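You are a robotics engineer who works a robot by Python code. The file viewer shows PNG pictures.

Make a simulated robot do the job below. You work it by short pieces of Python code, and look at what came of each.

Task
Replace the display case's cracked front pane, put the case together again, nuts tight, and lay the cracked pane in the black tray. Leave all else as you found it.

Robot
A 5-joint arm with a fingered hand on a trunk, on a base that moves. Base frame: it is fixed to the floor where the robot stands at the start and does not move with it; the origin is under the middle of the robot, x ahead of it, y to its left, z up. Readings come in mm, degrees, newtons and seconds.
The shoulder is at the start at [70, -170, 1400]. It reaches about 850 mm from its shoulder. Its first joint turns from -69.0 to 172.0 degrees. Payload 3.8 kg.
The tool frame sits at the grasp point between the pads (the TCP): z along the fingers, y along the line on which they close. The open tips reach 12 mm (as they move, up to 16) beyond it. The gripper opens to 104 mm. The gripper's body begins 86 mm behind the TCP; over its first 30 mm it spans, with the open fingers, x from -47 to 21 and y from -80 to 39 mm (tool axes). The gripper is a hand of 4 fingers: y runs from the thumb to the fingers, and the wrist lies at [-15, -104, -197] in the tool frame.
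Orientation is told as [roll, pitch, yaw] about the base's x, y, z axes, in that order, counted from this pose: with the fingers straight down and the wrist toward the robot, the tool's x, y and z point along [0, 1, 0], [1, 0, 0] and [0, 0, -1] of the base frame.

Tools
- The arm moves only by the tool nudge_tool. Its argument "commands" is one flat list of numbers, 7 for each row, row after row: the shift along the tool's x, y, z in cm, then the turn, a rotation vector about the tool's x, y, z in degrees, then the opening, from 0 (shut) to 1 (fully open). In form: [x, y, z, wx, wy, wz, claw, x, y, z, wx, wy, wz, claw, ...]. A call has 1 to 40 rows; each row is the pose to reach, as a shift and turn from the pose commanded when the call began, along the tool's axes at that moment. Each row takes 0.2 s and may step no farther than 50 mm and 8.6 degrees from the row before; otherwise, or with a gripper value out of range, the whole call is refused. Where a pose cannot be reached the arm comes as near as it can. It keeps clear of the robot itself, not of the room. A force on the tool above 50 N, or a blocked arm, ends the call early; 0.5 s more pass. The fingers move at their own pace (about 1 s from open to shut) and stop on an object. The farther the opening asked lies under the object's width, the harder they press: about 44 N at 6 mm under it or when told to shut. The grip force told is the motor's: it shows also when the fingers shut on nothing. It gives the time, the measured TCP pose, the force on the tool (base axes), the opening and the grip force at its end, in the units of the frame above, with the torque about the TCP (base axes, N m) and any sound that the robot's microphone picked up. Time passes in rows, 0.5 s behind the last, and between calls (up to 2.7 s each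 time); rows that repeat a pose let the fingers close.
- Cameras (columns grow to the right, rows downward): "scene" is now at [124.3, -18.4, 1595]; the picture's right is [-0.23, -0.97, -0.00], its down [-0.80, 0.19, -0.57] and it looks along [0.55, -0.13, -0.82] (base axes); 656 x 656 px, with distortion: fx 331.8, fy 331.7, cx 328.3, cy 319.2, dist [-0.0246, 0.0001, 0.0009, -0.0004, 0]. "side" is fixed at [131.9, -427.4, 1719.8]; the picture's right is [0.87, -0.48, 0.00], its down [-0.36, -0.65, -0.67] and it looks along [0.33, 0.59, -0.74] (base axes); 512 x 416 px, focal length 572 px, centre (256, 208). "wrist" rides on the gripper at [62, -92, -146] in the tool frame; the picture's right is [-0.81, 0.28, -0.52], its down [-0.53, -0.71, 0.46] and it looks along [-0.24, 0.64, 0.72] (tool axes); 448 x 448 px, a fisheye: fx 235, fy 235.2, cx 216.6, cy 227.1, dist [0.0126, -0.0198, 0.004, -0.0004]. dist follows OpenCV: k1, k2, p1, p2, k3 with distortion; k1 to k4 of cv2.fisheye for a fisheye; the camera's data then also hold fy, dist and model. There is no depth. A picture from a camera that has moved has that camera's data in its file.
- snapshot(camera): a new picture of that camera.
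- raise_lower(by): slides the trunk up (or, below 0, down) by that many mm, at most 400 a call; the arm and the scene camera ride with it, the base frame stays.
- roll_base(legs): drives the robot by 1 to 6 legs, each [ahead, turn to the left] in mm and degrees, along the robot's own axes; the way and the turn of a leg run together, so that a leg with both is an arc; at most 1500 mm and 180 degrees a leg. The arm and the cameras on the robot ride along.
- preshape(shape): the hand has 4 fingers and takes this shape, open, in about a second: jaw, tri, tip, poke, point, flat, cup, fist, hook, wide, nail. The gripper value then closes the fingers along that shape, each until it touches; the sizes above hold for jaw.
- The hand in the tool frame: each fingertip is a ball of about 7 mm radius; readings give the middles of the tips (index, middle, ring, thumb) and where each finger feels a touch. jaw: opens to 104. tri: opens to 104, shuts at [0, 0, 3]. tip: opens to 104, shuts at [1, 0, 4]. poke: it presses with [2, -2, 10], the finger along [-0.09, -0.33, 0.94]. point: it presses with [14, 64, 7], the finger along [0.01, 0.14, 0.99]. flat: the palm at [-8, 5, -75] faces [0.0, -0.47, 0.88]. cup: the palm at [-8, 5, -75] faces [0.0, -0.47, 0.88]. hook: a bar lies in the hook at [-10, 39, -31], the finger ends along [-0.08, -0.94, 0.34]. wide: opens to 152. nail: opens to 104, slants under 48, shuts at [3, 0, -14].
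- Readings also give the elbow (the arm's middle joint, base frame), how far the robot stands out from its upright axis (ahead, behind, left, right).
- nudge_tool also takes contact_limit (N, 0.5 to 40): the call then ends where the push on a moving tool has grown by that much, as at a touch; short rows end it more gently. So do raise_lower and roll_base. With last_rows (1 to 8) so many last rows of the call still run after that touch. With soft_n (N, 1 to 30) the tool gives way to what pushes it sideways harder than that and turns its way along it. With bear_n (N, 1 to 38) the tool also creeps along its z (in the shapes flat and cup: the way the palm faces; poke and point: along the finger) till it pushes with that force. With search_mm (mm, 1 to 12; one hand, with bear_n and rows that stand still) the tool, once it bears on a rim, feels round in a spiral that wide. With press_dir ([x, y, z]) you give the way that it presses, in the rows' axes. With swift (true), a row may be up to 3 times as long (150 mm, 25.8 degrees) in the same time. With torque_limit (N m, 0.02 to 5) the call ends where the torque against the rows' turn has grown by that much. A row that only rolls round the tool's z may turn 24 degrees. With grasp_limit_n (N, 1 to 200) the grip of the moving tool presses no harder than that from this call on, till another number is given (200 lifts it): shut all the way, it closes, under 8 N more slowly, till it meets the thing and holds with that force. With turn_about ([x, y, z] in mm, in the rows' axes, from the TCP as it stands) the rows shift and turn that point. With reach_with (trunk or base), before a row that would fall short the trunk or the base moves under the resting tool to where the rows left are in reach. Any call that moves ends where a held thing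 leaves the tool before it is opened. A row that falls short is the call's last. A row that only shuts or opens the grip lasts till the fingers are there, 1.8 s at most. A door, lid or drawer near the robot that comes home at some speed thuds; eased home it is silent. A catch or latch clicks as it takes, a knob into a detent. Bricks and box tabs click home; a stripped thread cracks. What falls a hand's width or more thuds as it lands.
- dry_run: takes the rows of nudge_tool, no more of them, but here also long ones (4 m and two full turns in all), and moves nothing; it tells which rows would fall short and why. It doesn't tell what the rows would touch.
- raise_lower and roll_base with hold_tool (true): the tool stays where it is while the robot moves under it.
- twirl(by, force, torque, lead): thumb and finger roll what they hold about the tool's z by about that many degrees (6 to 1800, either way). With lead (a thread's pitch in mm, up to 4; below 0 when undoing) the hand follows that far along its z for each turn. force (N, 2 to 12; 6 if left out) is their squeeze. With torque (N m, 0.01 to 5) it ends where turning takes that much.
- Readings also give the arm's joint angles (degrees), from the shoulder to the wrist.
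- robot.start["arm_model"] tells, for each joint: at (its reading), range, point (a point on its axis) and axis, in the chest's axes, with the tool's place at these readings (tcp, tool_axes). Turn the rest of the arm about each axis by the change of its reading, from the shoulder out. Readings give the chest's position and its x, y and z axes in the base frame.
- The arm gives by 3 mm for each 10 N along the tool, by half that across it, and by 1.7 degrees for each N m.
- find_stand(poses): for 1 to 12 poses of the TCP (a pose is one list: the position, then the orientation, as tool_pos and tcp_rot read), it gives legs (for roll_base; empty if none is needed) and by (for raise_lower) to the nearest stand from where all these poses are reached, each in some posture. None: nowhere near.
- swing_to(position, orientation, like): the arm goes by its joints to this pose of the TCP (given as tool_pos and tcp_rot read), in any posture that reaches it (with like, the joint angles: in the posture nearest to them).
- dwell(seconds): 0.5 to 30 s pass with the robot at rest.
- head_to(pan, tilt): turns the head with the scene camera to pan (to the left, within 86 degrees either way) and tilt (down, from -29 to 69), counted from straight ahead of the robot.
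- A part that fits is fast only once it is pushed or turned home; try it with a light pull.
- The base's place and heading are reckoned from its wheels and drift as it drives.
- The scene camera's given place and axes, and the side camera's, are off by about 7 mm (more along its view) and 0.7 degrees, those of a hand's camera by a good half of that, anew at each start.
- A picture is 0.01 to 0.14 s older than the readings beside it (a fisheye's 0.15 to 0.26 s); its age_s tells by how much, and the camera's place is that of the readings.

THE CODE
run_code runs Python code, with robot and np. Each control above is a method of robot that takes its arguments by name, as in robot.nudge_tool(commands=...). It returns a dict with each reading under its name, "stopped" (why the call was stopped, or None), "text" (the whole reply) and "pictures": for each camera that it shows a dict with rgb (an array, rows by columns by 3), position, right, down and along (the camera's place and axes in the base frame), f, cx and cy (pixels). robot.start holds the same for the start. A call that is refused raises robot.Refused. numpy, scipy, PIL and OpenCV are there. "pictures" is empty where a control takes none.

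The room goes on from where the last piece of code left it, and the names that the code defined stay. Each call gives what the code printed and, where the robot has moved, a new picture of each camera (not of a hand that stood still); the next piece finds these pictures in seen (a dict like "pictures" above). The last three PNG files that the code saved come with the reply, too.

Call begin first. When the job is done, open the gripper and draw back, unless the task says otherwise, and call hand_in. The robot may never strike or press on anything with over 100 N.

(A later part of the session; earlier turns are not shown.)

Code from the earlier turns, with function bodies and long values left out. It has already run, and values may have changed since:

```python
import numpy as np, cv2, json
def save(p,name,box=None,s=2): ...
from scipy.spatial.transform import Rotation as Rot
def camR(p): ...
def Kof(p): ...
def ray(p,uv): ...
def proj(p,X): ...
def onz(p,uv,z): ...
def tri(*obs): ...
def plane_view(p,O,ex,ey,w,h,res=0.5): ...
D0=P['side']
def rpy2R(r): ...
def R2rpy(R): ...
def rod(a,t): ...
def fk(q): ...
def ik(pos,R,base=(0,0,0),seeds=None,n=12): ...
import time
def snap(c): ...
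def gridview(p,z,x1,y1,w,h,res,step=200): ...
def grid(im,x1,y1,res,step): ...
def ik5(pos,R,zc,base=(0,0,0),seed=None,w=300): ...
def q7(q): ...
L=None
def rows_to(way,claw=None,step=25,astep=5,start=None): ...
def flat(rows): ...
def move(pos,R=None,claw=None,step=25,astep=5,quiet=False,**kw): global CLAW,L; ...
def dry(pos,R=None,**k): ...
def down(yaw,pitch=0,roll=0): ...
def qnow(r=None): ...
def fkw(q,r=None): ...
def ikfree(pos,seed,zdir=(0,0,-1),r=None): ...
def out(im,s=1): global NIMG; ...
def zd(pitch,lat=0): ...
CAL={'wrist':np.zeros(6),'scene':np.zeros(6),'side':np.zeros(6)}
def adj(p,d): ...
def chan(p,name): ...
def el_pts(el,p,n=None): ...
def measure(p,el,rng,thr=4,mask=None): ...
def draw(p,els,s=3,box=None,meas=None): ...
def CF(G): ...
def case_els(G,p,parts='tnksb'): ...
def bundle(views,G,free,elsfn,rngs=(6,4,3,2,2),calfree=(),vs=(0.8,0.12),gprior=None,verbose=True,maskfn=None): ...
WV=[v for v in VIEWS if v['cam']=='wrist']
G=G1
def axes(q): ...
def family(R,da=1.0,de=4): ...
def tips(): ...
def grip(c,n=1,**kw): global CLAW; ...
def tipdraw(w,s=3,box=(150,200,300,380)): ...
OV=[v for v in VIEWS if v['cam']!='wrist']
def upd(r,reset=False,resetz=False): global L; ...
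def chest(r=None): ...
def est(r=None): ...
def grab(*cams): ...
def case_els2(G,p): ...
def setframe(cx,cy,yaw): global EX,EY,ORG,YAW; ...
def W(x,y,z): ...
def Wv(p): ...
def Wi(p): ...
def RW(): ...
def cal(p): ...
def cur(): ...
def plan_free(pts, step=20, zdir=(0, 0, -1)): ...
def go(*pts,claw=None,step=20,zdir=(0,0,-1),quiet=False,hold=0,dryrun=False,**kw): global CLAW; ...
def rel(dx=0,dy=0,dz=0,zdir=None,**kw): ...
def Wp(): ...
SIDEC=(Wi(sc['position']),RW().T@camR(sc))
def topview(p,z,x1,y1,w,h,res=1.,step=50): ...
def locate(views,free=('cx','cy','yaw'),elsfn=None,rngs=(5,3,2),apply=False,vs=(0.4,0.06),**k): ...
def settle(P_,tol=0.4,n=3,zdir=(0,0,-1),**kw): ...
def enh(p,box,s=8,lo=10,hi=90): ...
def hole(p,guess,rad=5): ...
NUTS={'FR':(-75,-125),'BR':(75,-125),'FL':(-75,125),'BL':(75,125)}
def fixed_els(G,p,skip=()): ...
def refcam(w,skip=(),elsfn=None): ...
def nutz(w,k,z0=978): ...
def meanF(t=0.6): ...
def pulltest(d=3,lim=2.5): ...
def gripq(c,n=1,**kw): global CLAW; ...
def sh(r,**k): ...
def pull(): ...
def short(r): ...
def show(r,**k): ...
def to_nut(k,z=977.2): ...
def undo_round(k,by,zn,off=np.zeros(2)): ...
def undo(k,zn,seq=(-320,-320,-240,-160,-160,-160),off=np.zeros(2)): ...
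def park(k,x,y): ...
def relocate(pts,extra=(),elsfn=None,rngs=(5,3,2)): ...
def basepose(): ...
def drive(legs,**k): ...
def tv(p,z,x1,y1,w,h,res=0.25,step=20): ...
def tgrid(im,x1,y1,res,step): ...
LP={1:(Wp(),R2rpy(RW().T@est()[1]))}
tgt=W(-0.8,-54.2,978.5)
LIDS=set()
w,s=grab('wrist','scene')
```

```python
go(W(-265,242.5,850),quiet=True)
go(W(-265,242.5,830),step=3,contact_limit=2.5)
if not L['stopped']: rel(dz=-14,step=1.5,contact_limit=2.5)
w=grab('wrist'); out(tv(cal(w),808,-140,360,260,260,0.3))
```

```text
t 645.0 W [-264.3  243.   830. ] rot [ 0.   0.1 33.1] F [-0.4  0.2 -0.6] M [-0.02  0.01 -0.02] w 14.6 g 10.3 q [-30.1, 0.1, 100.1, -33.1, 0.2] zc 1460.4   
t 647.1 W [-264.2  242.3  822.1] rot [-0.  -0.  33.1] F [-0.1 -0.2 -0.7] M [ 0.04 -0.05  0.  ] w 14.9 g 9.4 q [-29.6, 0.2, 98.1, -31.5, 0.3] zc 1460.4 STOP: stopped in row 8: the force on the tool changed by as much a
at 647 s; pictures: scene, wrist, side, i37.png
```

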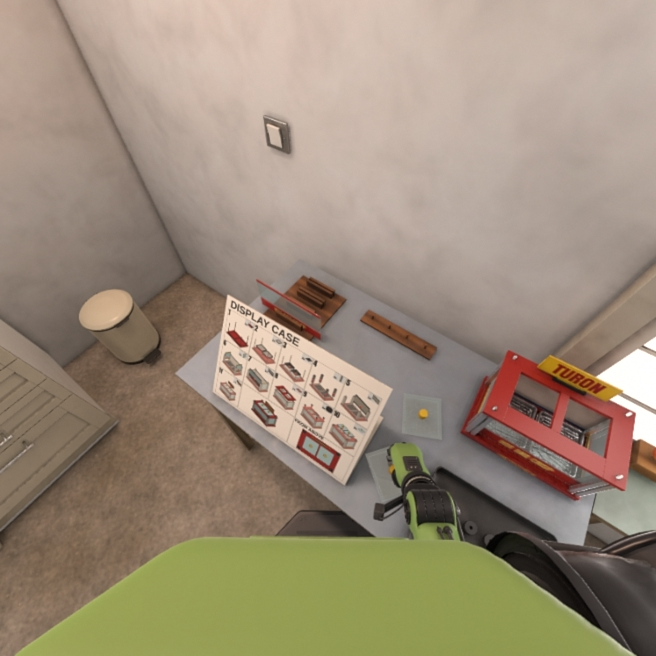

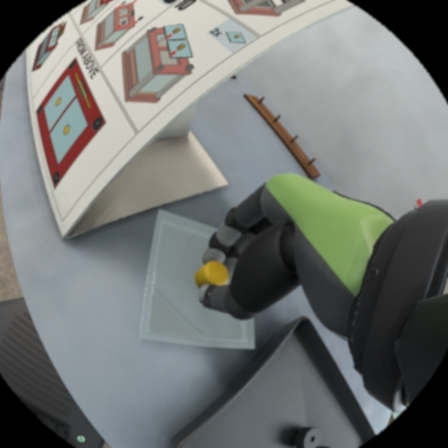

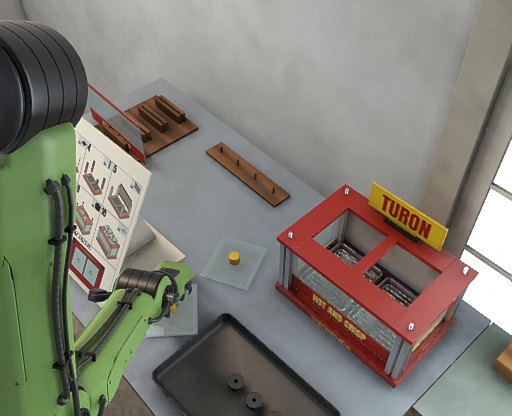

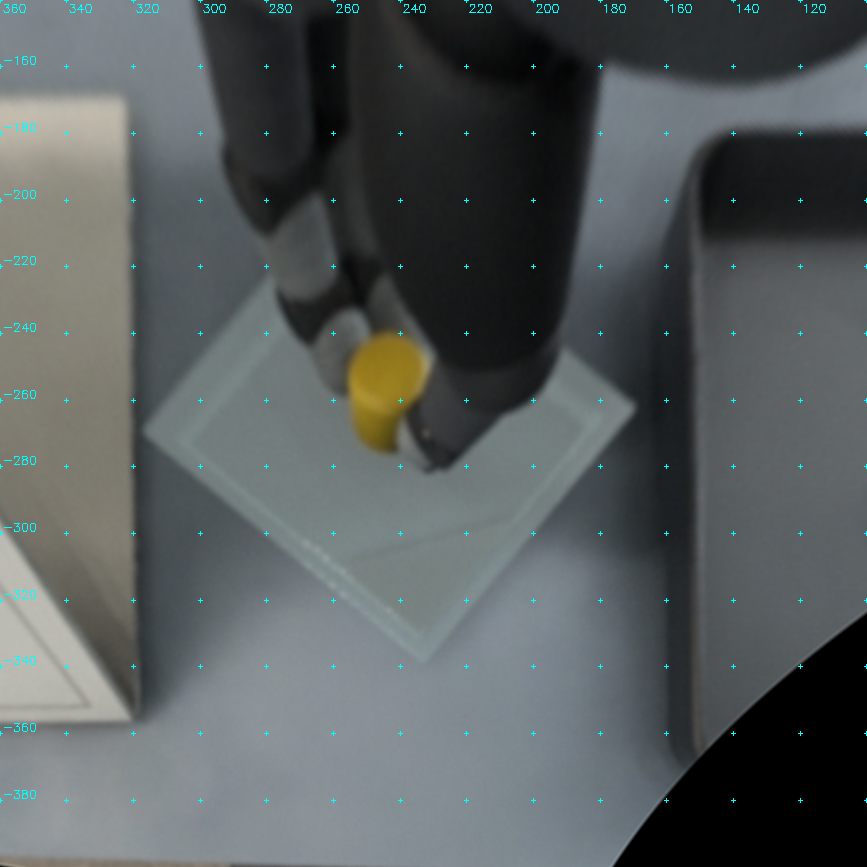

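```python
LP[-1]+=(Wp(),R2rpy(RW().T@est()[1]))
gripq(0.36,n=2)
rel(dz=35,step=10,quiet=True)
go(W(-265,235,930),W(-200,230,1060),W(-130,290,1130),quiet=True)
drive([[0,12]])
RV=[]
go(W(-30,520,1120),quiet=True); RV.append(grab('wrist'))
s=grab('scene')
print(qnow(),Wi(L['elbow']))
out(RV[-1]['rgb'][0:260,0:260],4)
```

```text
t 655.2 W [-155.6  383.2 1130. ] rot [ 0.2  0.1 35.5] F [ 0.8 -0.5 -0.1] M [-0.02 -0.    0.  ] w 37.4 g 0.0 q [3.0, 6.9, 138.3, -104.9, 11.7] zc 1460.4   
   base (array([-588.3,  215.4]), np.float64(45.21), np.float64(1460.4))
[ 28.2   3.2  97.6 -89.3   4.7] [-277.47  265.11 1176.4 ]
at 658 s; pictures: scene, wrist, side, i38.png
```

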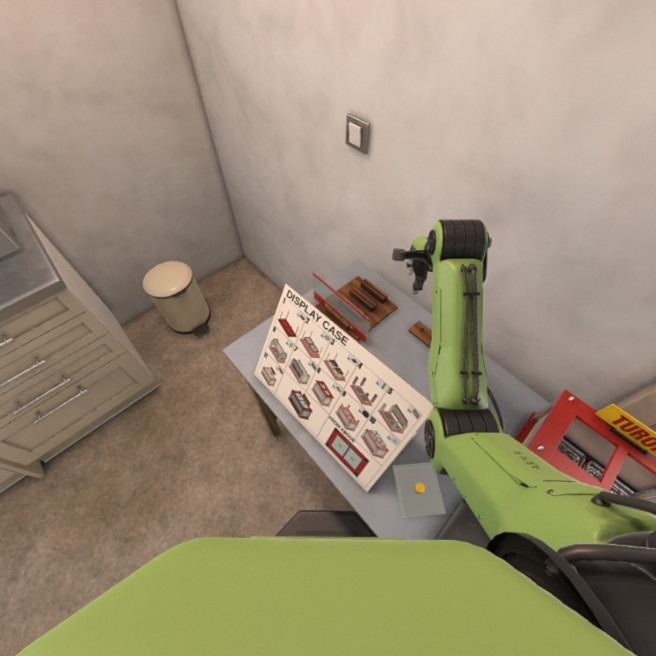

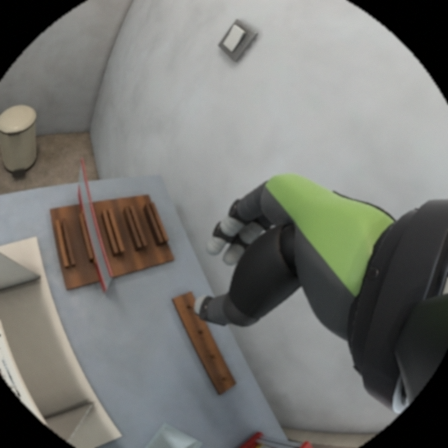

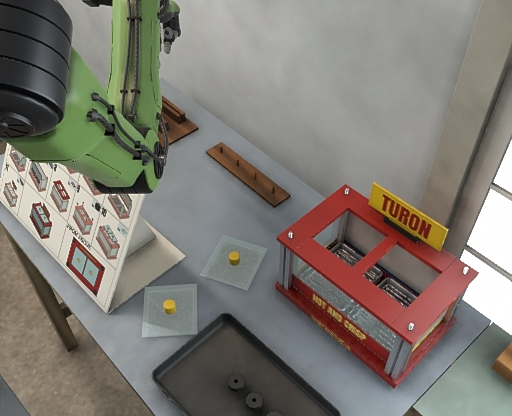

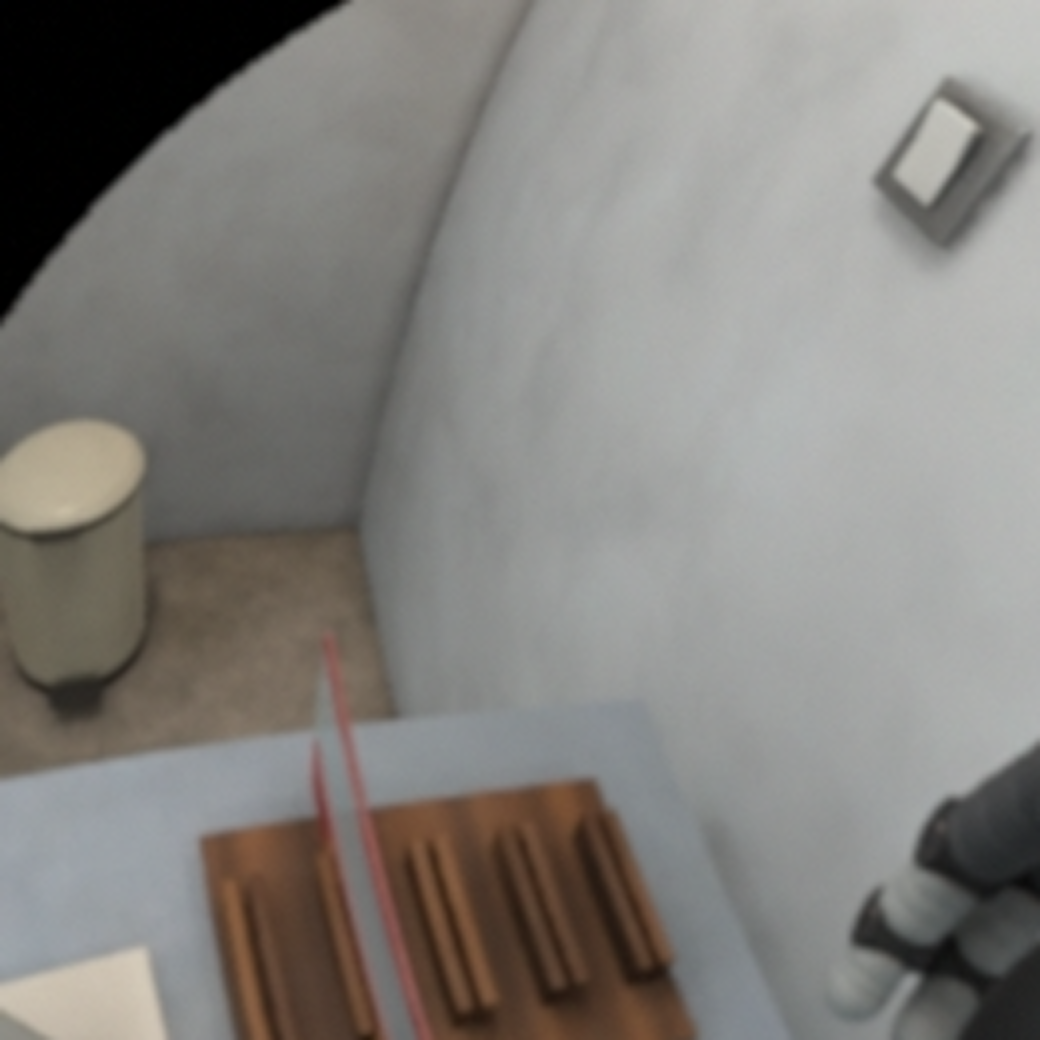

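```python
go(W(10,570,1100),quiet=True); RV.append(grab('wrist')); print(Wi(L['elbow']))
go(W(60,500,1100),quiet=True); RV.append(grab('wrist'))
go(W(-70,490,1130),quiet=True); RV.append(grab('wrist'))
go(W(-130,380,1130),quiet=True)
out(np.hstack([tv(cal(v),835,140,860,290,330,0.35) for v in RV[1:3]]))
drive([[0,-45]])
FV=[]
for P_ in [(-100,-60,1050),(-30,-100,1030),(-30,-20,1030),(-20,50,1030),(40,-130,1060),(-190,-60,920),(-180,30,900)]:
    if P_[2]<1000 and Wp()[2]>1000: go(W(-190,-60,1050),quiet=True)
    go(W(*P_),quiet=True); FV.append(grab('wrist'))
go(W(-190,0,1050),quiet=True)
G_,cs=locate(FV[:5],elsfn=fixed_els,apply=True)
out(np.hstack([tv(cs[i],964.3,110,160,320,220,0.35) for i in (1,3)]))
out(FV[5]['rgb'][20:280,30:330],5)
```

```text
[-253.19  299.35 1205.2 ]
t 667.1 W [-151.     4.1 1131.1] rot [  0.1   0.3 -15.6] F [ 0.4  0.2 -0.1] M [-0.01  0.    0.04] w 37.4 g 0.0 q [5.6, 10.3, 135.0, -105.3, 17.5] zc 1460.3   
   base (array([-588.4,  217.6]), np.float64(-0.39), np.float64(1461.1))
{'cx': '590.73±0.24', 'cy': '-11.12±0.26', 'yaw': '15.02±0.08'}
n,med [(88, 0.28), (65, 0.55), (68, 0.33), (59, 0.2), (45, 0.68)]
shift in case frame [0.08 2.04] dyaw -0.12
at 684 s; pictures: scene, wrist, side, i39.png, i40.png, i41.png
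```

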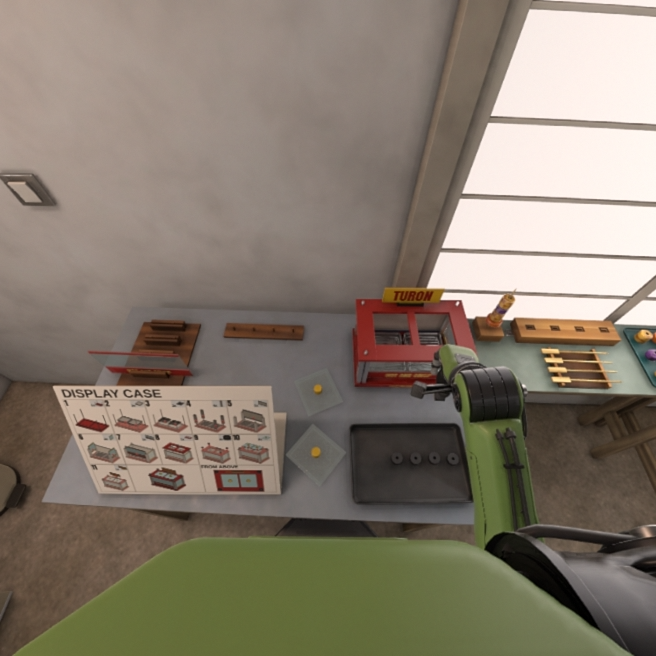

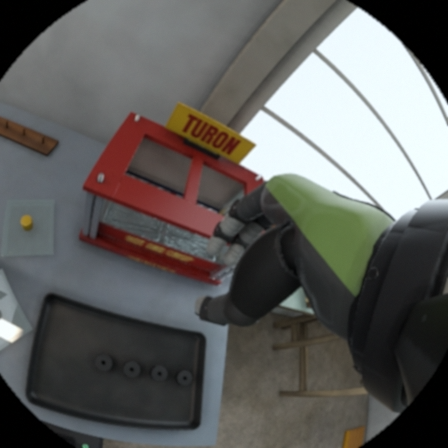

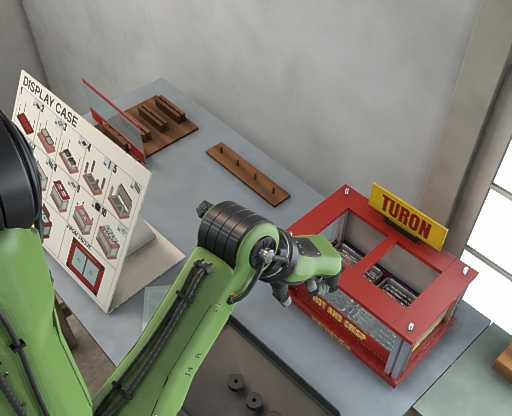

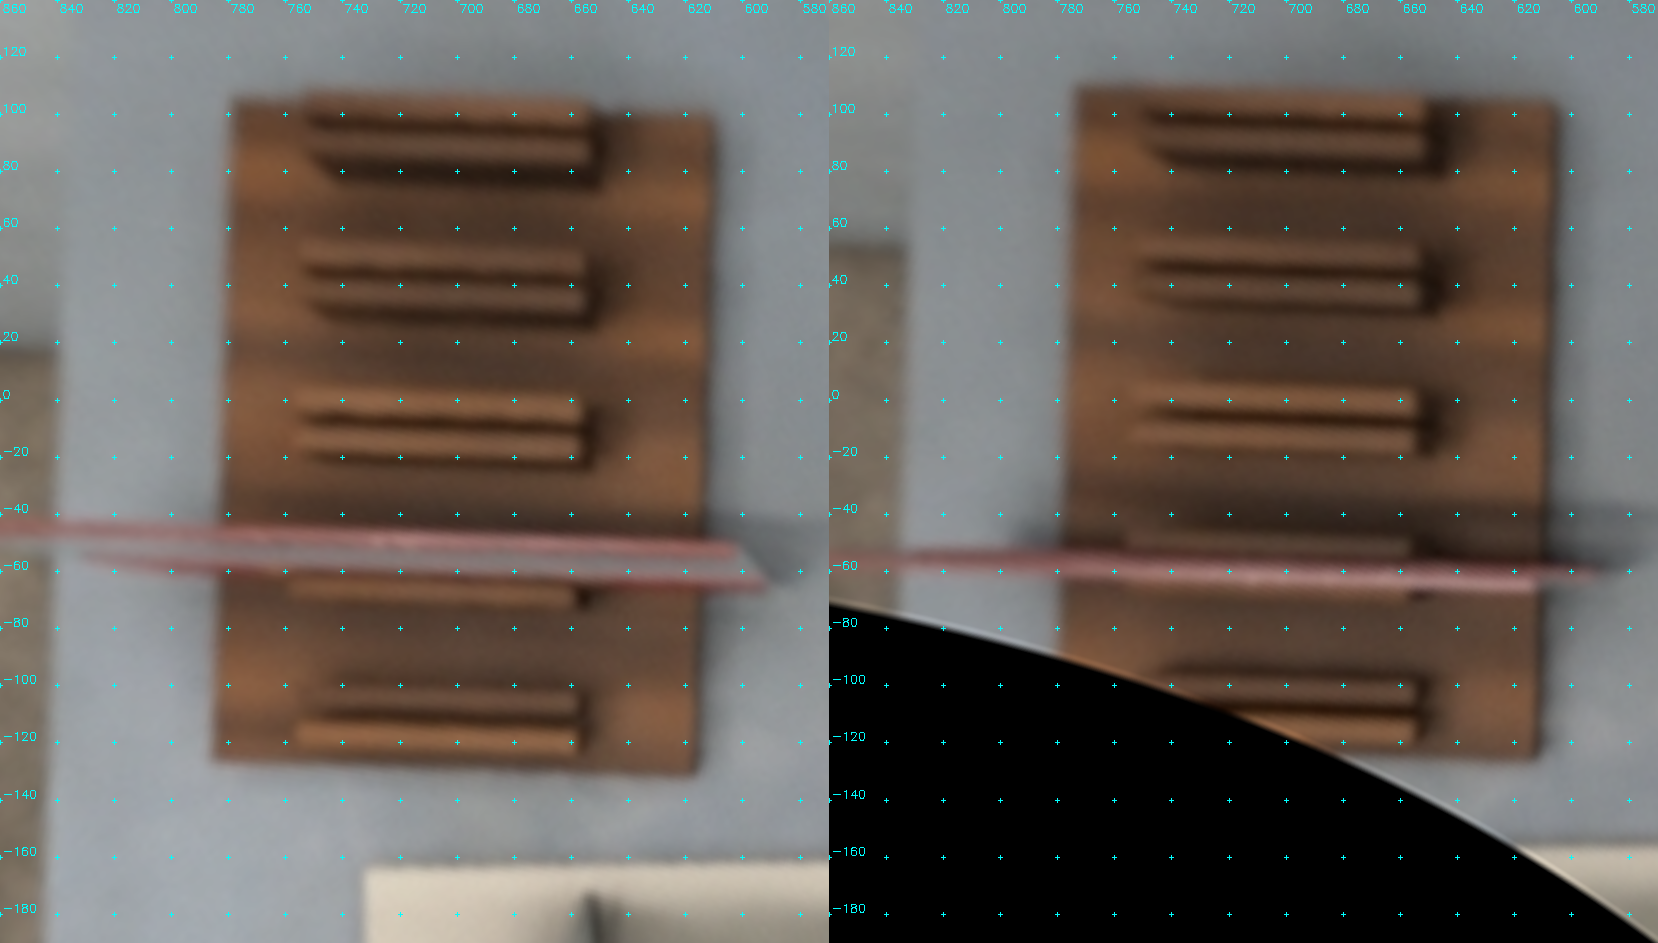

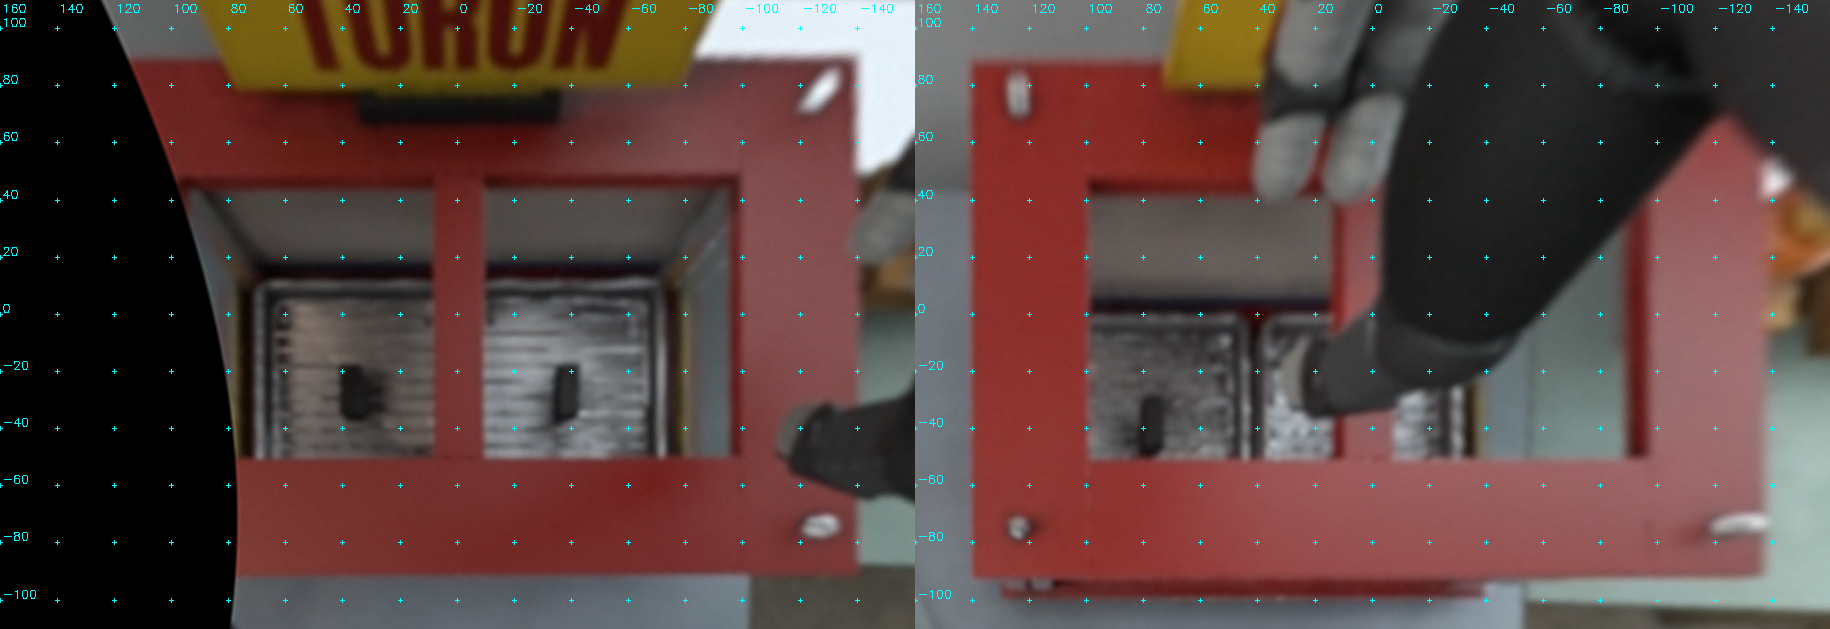

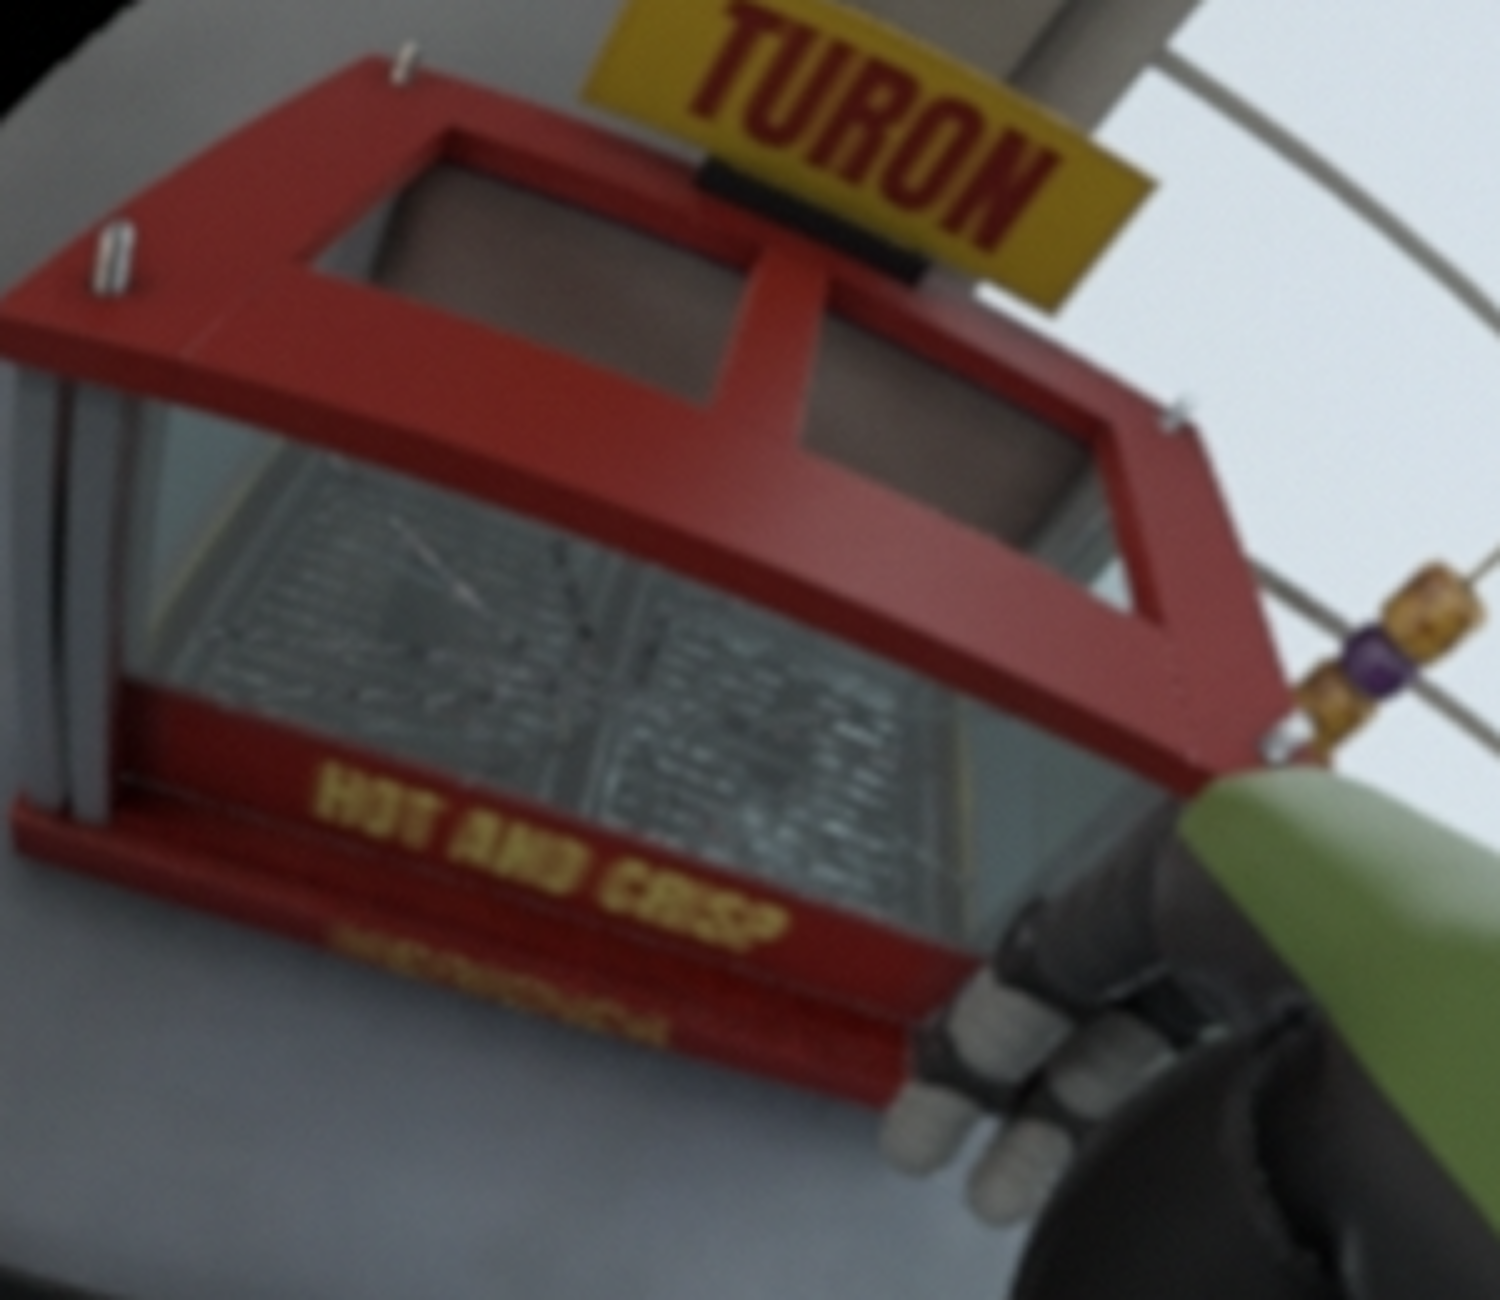

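```python
G.update(fx=0,fy=0,fz=0,frx=0,fry=0,frz=0,ox=50,oy0=9,oy1=99,ft=10,fa=90,fb=140)
def RC(G): return Rot.from_euler('z',G['yaw'],degrees=True).as_matrix()
def frameT(G):
    R=RC(G)@Rot.from_euler('xyz',[G['frx'],G['fry'],G['frz']],degrees=True).as_matrix()
    return CF(G)(G['fx'],G['fy'],G['zt']+G['fz']),R
def vis(p,key,val):
    m=p.setdefault('memo',{})
    if key not in m: m[key]=val
    return m[key]
def frame_els(G,p,sign=True):
    o,R=frameT(G); T=lambda x,y,z: o+R@np.array([x,y,z]); c=R.T@(p['position']-o); E=[]; t=G['ft']
    def face(A,B,n,key,cnt):
        A=np.array(A,float);B=np.array(B,float);n=np.array(n,float)
        z=-t if vis(p,key,(c[:2]-A)@n>0) else 0
        E.append(('seg',T(*A,z),T(*B,z),T(*(A-5*n),z),'red',cnt))
    a,b=G['fa'],G['fb']
    face((-a,-132),(-a,132),(-1,0),'f',24); face((-82,b),(82,b),(0,1),'l',16); face((-82,-b),(82,-b),(0,-1),'r',16)
    for sg in (1,-1):
        face((a,sg*90),(a,sg*115),(1,0),f'b{sg}',4)
        y0,y1,x=sg*G['oy0'],sg*G['oy1'],G['ox']
        face((-x,y0+6*sg),(-x,y1-6*sg),(1,0),f'of{sg}',9); face((x,y0+9*sg),(x,y1-9*sg),(-1,0),f'ob{sg}',9)
        face((-42,y0),(40,y0),(0,sg),f'oi{sg}',9); face((-42,y1),(40,y1),(0,-sg),f'oo{sg}',9)
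    if sign:
        sx,y0,y1=G['sx'],G['syc']-G['sw'],G['syc']+G['sw']; z0,z1=G['zs0']-G['zt'],G['zs1']-G['zt']; I=T(sx,0,35)
        E.append(('seg',T(sx+2,y0+5,z1),T(sx+2,y1-5,z1),I,'yel2',10))
    return E
def base_els(G,p):
    C=CF(G); c=RC(G).T@(p['position']-C(0,0,0)); E=[]; a,b,z0=G['a2'],G['b2'],G['z0']
    if vis(p,'bf',c[0]<-a-25): E.append(('seg',C(-a,-132,z0),C(-a,132,z0),C(-a,0,900),'red',20))
    if vis(p,'bl',c[1]>b+25): E.append(('seg',C(-82,b,z0),C(82,b,z0),C(0,b,900),'red',12))
    if vis(p,'br',c[1]<-b-25): E.append(('seg',C(-82,-b,z0),C(82,-b,z0),C(0,-b,900),'red',12))
    return E
open_els=lambda G,p: frame_els(G,p)+base_els(G,p)
d=grab('side'); s=grab('scene')
G4,_,D4,cs=bundle(FV,G,'cx cy yaw ox oy0 oy1 ft fa fb z0'.split(),open_els,rngs=(4,2.5,2),vs=(0.5,0.08))
print(D4)
out(np.vstack([np.hstack([draw(cs[i],open_els(G4,cs[i]),2) for i in (1,3)]),np.hstack([draw(cs[i],open_els(G4,cs[i]),2) for i in (4,5)])]))
```

```text
{'cx': '589.90±0.30', 'cy': '-11.50±0.25', 'yaw': '15.15±0.06', 'ox': '50.15±0.13', 'oy0': '8.72±0.10', 'oy1': '99.34±0.18', 'ft': '10.18±0.23', 'fa': '90.57±0.15', 'fb': '139.72±0.18', 'z0': '809.24±0.66'}
n,med [(147, 0.22), (99, 0.24), (102, 0.19), (84, 0.24), (86, 0.21), (151, 0.24), (111, 0.26)]
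[[ 0.11  0.11 -0.48 -0.02 -0.02 -0.02]
 [-0.5   0.24  0.02 -0.01 -0.03  0.01]
 [ 0.99  0.71  0.29 -0.06  0.13 -0.03]
 [ 0.92  0.47 -0.24 -0.04  0.11 -0.08]
 [-1.45  0.66 -0.87 -0.09 -0.19  0.01]
 [ 0.84 -1.75 -1.    0.15  0.02  0.1 ]
 [ 1.08 -1.23 -0.44  0.11  0.13  0.02]]
at 684 s; pictures: i42.png
```

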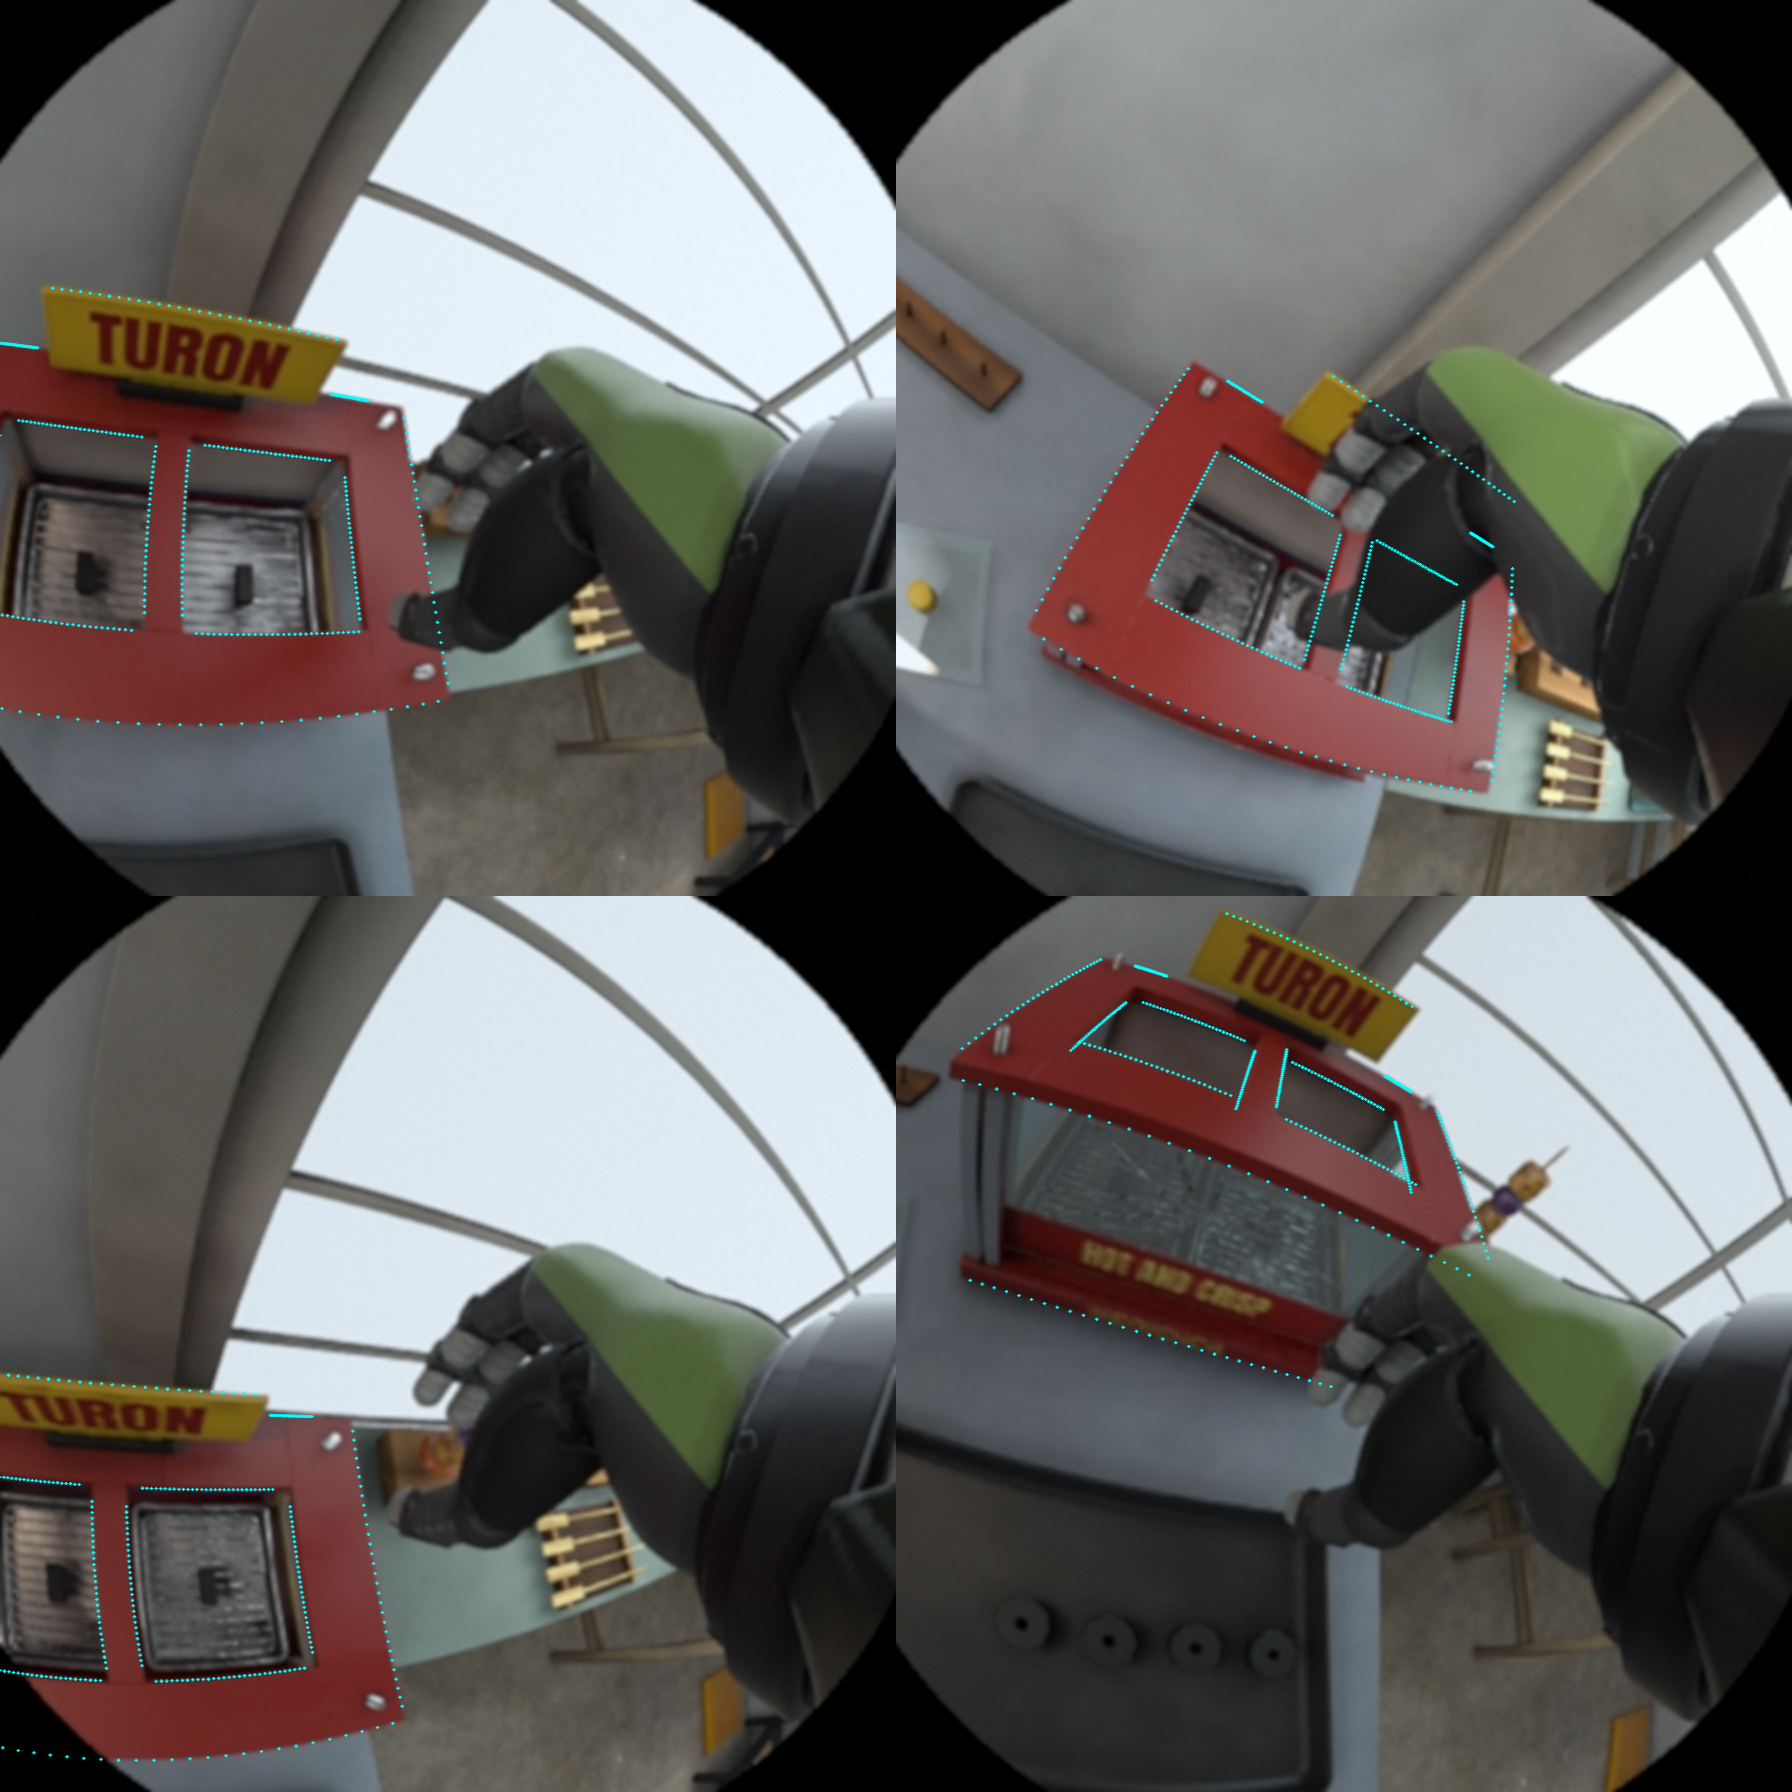

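```python
_grab=grab
def grab(*cams,wait=True):
    if wait: upd(robot.dwell(seconds=0.5))
    return _grab(*cams)
CV=[]
poses=[((-100,-60,1050),zd(0)),((-60,-100,1000),zd(0)),((-60,-20,1000),zd(0)),((-40,50,1010),zd(0)),((-20,-60,1060),zd(-15)),((-90,-30,1010),zd(25)),((-20,-30,1060),zd(0,-22)),((-50,-60,1010),zd(0,-15)),((-60,-60,1020),zd(0,18)),((-20,20,1050),zd(0,20)),((30,-120,1070),zd(0)),((-170,-60,1020),zd(0)),((-180,-60,930),zd(0)),((-170,20,900),zd(15)),((-180,-100,900),zd(10,-15)),((-190,0,1050),zd(0))]
for P_,z_ in poses:
    go(W(*P_),zdir=z_,quiet=True); CV.append(grab('wrist'))
t0=time.time()
G5,C5,D5,cs=bundle(CV,G4,'cx cy yaw ox oy0 oy1 ft fa fb z0 zs1 sx'.split(),open_els,rngs=(4,2.5,2),vs=(0.4,0.07),calfree=['wrist'])
print(D5,time.time()-t0)
```

```text
{'cx': '590.41±0.41', 'cy': '-11.87±0.41', 'yaw': '15.03±0.09', 'ox': '50.55±0.11', 'oy0': '8.88±0.07', 'oy1': '100.46±0.16', 'ft': '9.87±0.16', 'fa': '91.42±0.15', 'fb': '141.14±0.20', 'z0': '806.02±0.47', 'zs1': '1028.35±0.25', 'sx': '74.00±0.28'}
wrist [ 2.83 -1.27 -7.08  0.83 -0.07  0.38] [0.38 0.45 0.46 0.07 0.06 0.07]
n,med [(148, 0.14), (96, 0.18), (114, 0.15), (96, 0.24), (113, 0.21), (121, 0.16), (139, 0.2), (127, 0.11), (116, 0.19), (73, 0.14), (93, 0.15), (156, 0.16), (152, 0.16), (87, 0.15), (137, 0.21), (125, 0.13)]
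[[ 0.03  0.06 -0.05  0.01  0.01  0.01]
 [ 0.56 -0.03 -0.38  0.02  0.04  0.03]
 [ 0.33  0.24  0.13 -0.    0.06  0.  ]
 [-0.    0.28  0.14  0.01  0.01 -0.03]
 [-0.38  0.68  0.12 -0.08 -0.04 -0.05]
 [ 0.12 -1.15  0.49  0.12  0.02  0.04]
 [-0.03  0.57 -0.24 -0.05  0.04 -0.04]
 [-0.07  0.18  0.27 -0.02  0.02  0.01]
 [-0.28 -0.06  0.03  0.01 -0.04  0.02]
 [-0.3   0.17 -0.06 -0.02 -0.05 -0.01]
 [ 0.02 -0.06  0.01  0.02 -0.01 -0.01]
 [-0.16 -0.19 -0.05  0.01 -0.03  0.02]
 [-0.05 -0.19 -0.03 -0.01 -0.01  0.01]
 [-0.05 -0.25 -0.14  0.02 -0.02 -0.01]
 [ 0.46 -0.17 -0.05 -0.01  0.05  0.02]
 [-0.17 -0.1  -0.23  0.   -0.05  0.  ]] 21.956421852111816
at 721 s; pictures: scene, wrist, side
```

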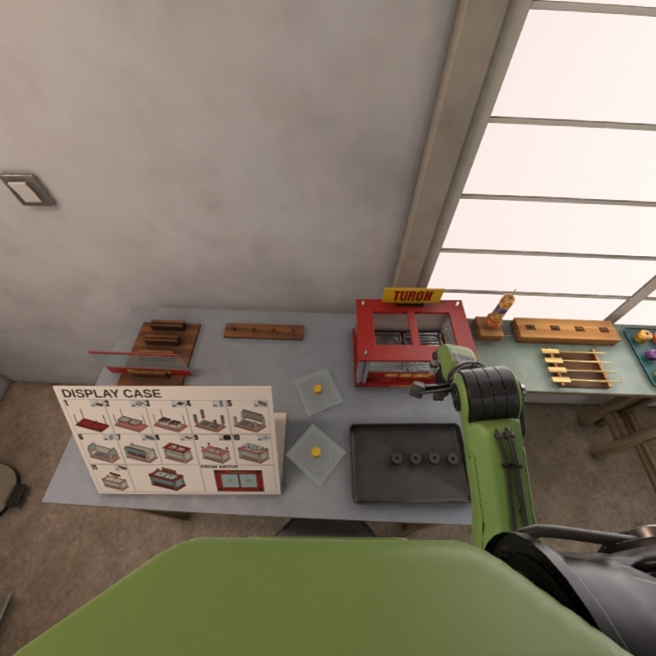

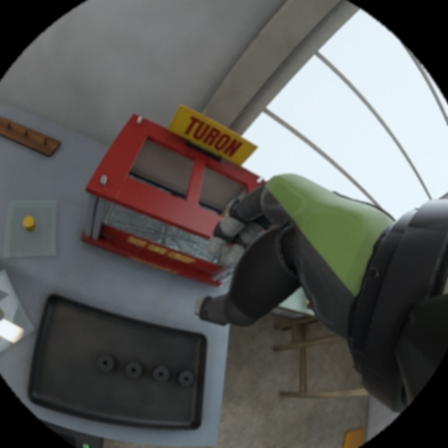

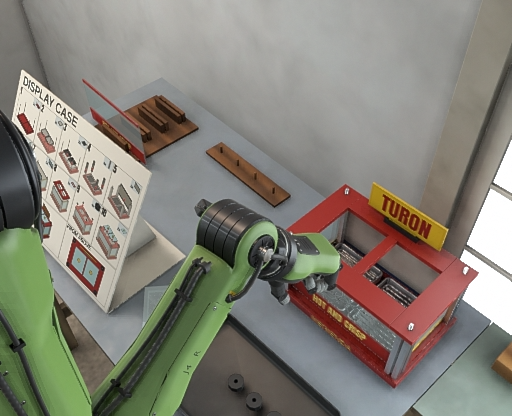

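```python
CAL['wrist']=C5['wrist']; G.update(G5); setframe(G['cx'],G['cy'],G['yaw']); CVC=cs
G.update(rs=3,hs=9,a2=91,b2=141)
def stud_els(G,p): return [('cyl',CF(G)(sx*G['nx'],sy*G['ny'],G['zt']),G['rs'],G['hs'],'nred') for sx in (-1,1) for sy in (-1,1)]
_chan=chan
def chan(p,name):
    if name=='nred':
        ch=p.setdefault('ch',{})
        if name not in ch: ch[name]=-_chan(p,'red')
        return ch[name]
    return _chan(p,name)
G6,_,_,cs=bundle(CV[:13],G,'nx ny rs hs'.split(),lambda G,p:open_els(G,p)+stud_els(G,p),rngs=(2.5,2),vs=(0.4,0.07))
G.update(G6)
d,s=grab('side','scene')
def cal(p):
    if p['cam']=='side':
        q=dict(p); q['position']=W(*SIDEC[0]); q['right'],q['down'],q['along']=(RW()@SIDEC[1]).T; return q
    return adj(p,CAL[p['cam']])
# old views with nuts, using the new wrist calibration
def old_els(G,p):
    C=CF(G); E=frame_els(G,p)[:3]+base_els(G,p)
    for k in NUTS: E.append(('cyl',C(np.sign(NUTS[k][0])*G['nx'],np.sign(NUTS[k][1])*G['ny'],G['zt']),G['rn'],G['hn'],'dark'))
    for sy in (-1,1): E.append(('cyl',C(0,sy*G['ky'],G['zk']),G['rk'],G['hk'],'yel'))
    return E
G['zk']=967.3
G7,C7,D7,cs7=bundle(WV+[D0,OV[2],OV[4]],G,'cx cy yaw nx ny rn hn ky rk hk zk'.split(),old_els,rngs=(4,2.5,2),vs=(0.6,0.1),calfree=['side','scene'])
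```

```text
{'nx': '75.14±0.08', 'ny': '124.75±0.09', 'rs': '3.87±0.06', 'hs': '7.74±0.25'}
n,med [(214, 0.18), (114, 0.19), (159, 0.19), (151, 0.33), (145, 0.22), (151, 0.19), (199, 0.21), (164, 0.15), (156, 0.25), (113, 0.18), (133, 0.18), (204, 0.21), (192, 0.23)]
{'cx': '589.79±0.21', 'cy': '-12.87±0.21', 'yaw': '14.84±0.04', 'nx': '75.09±0.09', 'ny': '125.09±0.09', 'rn': '12.42±0.07', 'hn': '15.58±0.20', 'ky': '54.49±0.08', 'rk': '10.40±0.09', 'hk': '16.53±0.40', 'zk': '966.75±0.26'}
side [ 2.77 -1.33 -3.29  0.03 -0.11  0.24] [2.41 2.28 1.25 0.16 0.16 0.14]
scene [-1.    2.13  0.83  0.11  0.09 -0.57] [3.06 2.09 1.5  0.16 0.22 0.12]
n,med [(104, 0.2), (166, 0.25), (99, 0.24), (101, 0.34), (162, 0.46), (111, 0.23), (98, 0.26), (133, 0.3), (151, 0.26), (171, 0.29), (160, 0.21), (94, 0.19), (98, 0.21), (120, 0.43), (202, 0.19), (190, 0.2), (169, 0.26)]
at 722 s; pictures: scene, wrist, side
```

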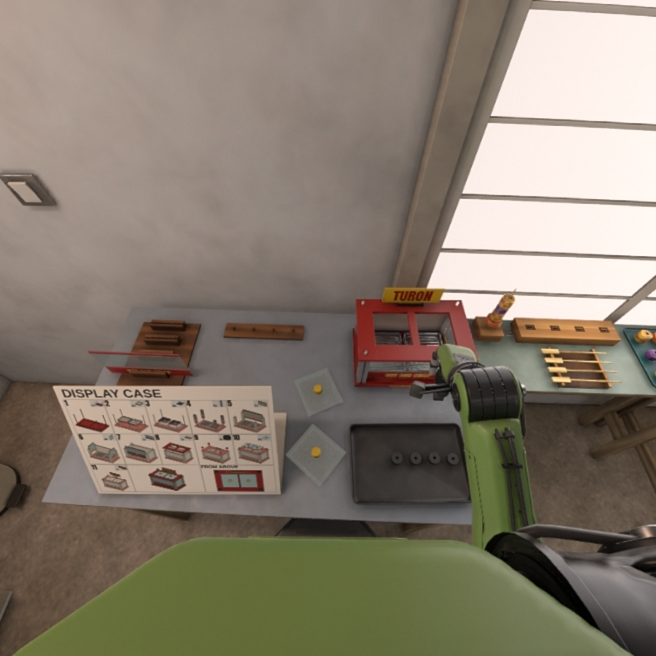

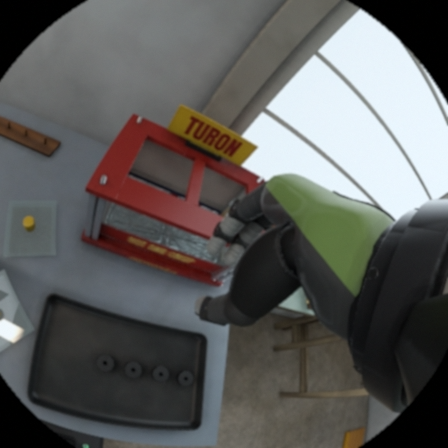

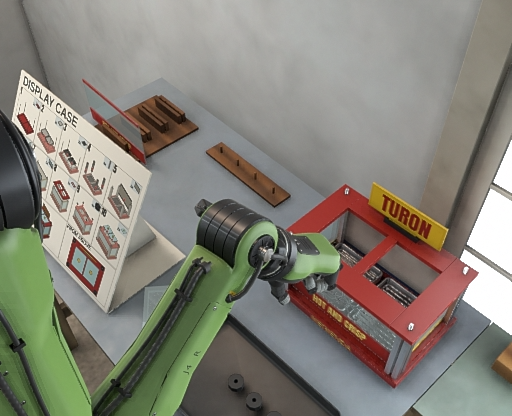

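```python
CAL['scene']=C7['scene']; CAL['side']=C7['side']
for k in 'rn hn rk hk zk ky'.split(): G[k]=G7[k]
G.update(nx=75,ny=125)
sc=cs7[len(WV)]; SIDEC=(RC(G7).T@(sc['position']-CF(G7)(0,0,0)),RC(G7).T@camR(sc))
def knob_at(w,x,y,z):
    g=dict(G,lx=x,ly=y,lz=z)
    g,_,_,cs=bundle(w if isinstance(w,list) else [w],g,['lx','ly'],lambda G,p:[('cyl',CF(G)(G['lx'],G['ly'],G['lz']),G['rk'],G['hk'],'yel')],rngs=(6,3,2),vs=(0.05,0.01),maskfn=lambda v:None)
    return np.array([g['lx'],g['ly']])
drive([[0,20]])
go(W(-105,225,1000),W(-110,225,880),quiet=True)
w=grab('wrist'); k=knob_at(w,-105.6,240.5,811.3); print(k)
go(W(k[0]-0.7,k[1]-0.3,850),quiet=True)
tgt=W(k[0]-0.7,k[1]-0.3,823.3); go(tgt,step=3,contact_limit=3,quiet=True); settle(tgt,tol=0.5,n=2,contact_limit=3)
grip(0,n=3,grasp_limit_n=10); print(L.get('touch'))
rel(dz=8,step=4,quiet=True); rel(dx=-3,dy=-21,step=7,quiet=True)
rel(dz=-14,step=1.5,contact_limit=2.5)
LP[1]=LP[1][:2]+(Wp(),R2rpy(RW().T@est()[1]))
gripq(0.36,n=2); rel(dz=35,step=10,quiet=True)
go(W(-110,220,1040),quiet=True)
s,d=grab('scene','side')
```

```text
t 723.3 W [-140.8  149.2 1049.4] rot [-0.2  0.   6.8] F [ 0.4 -0.8 -0.3] M [0.02 0.   0.02] w 37.4 g 0.1 q [-10.5, 11.3, 132.0, -85.8, 18.5] zc 1459.5   
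   base (array([-588.6,  213. ]), np.float64(19.75), np.float64(1459.5))
{'lx': '-105.12±0.32', 'ly': '239.59±0.28'}
n,med [(20, 0.17)]
[-105.12  239.59]
at [-105.5  238.8  823. ] [-0.   0.1 21.8]
t 732.9 W [-105.6  238.8  822.9] rot [-0.   0.1 21.8] F [ 0.1 -0.2  0.6] M [ 0.01 -0.    0.01] w 14.8 g 8.1 q [-1.2, -1.5, 76.7, -38.6, -2.6] zc 1459.5   {'mean force': [0.1, -0.01, 0.21]}
[[6.0, 8.5, 4.1], [-5.7, 6.8, 4.0], None, [1.1, -11.7, 3.5]]
t 737.0 W [-108.4  217.9  823.2] rot [ 0.1  0.1 19.1] F [ 0.4 -0.6 -0.7] M [ 0.02  0.   -0.01] w 14.3 g 10.3 q [-3.1, 0.4, 78.7, -38.7, 0.8] zc 1459.5 STOP: stopped in row 9: the force on the tool changed by as much a
at 743 s; pictures: scene, wrist, side
```

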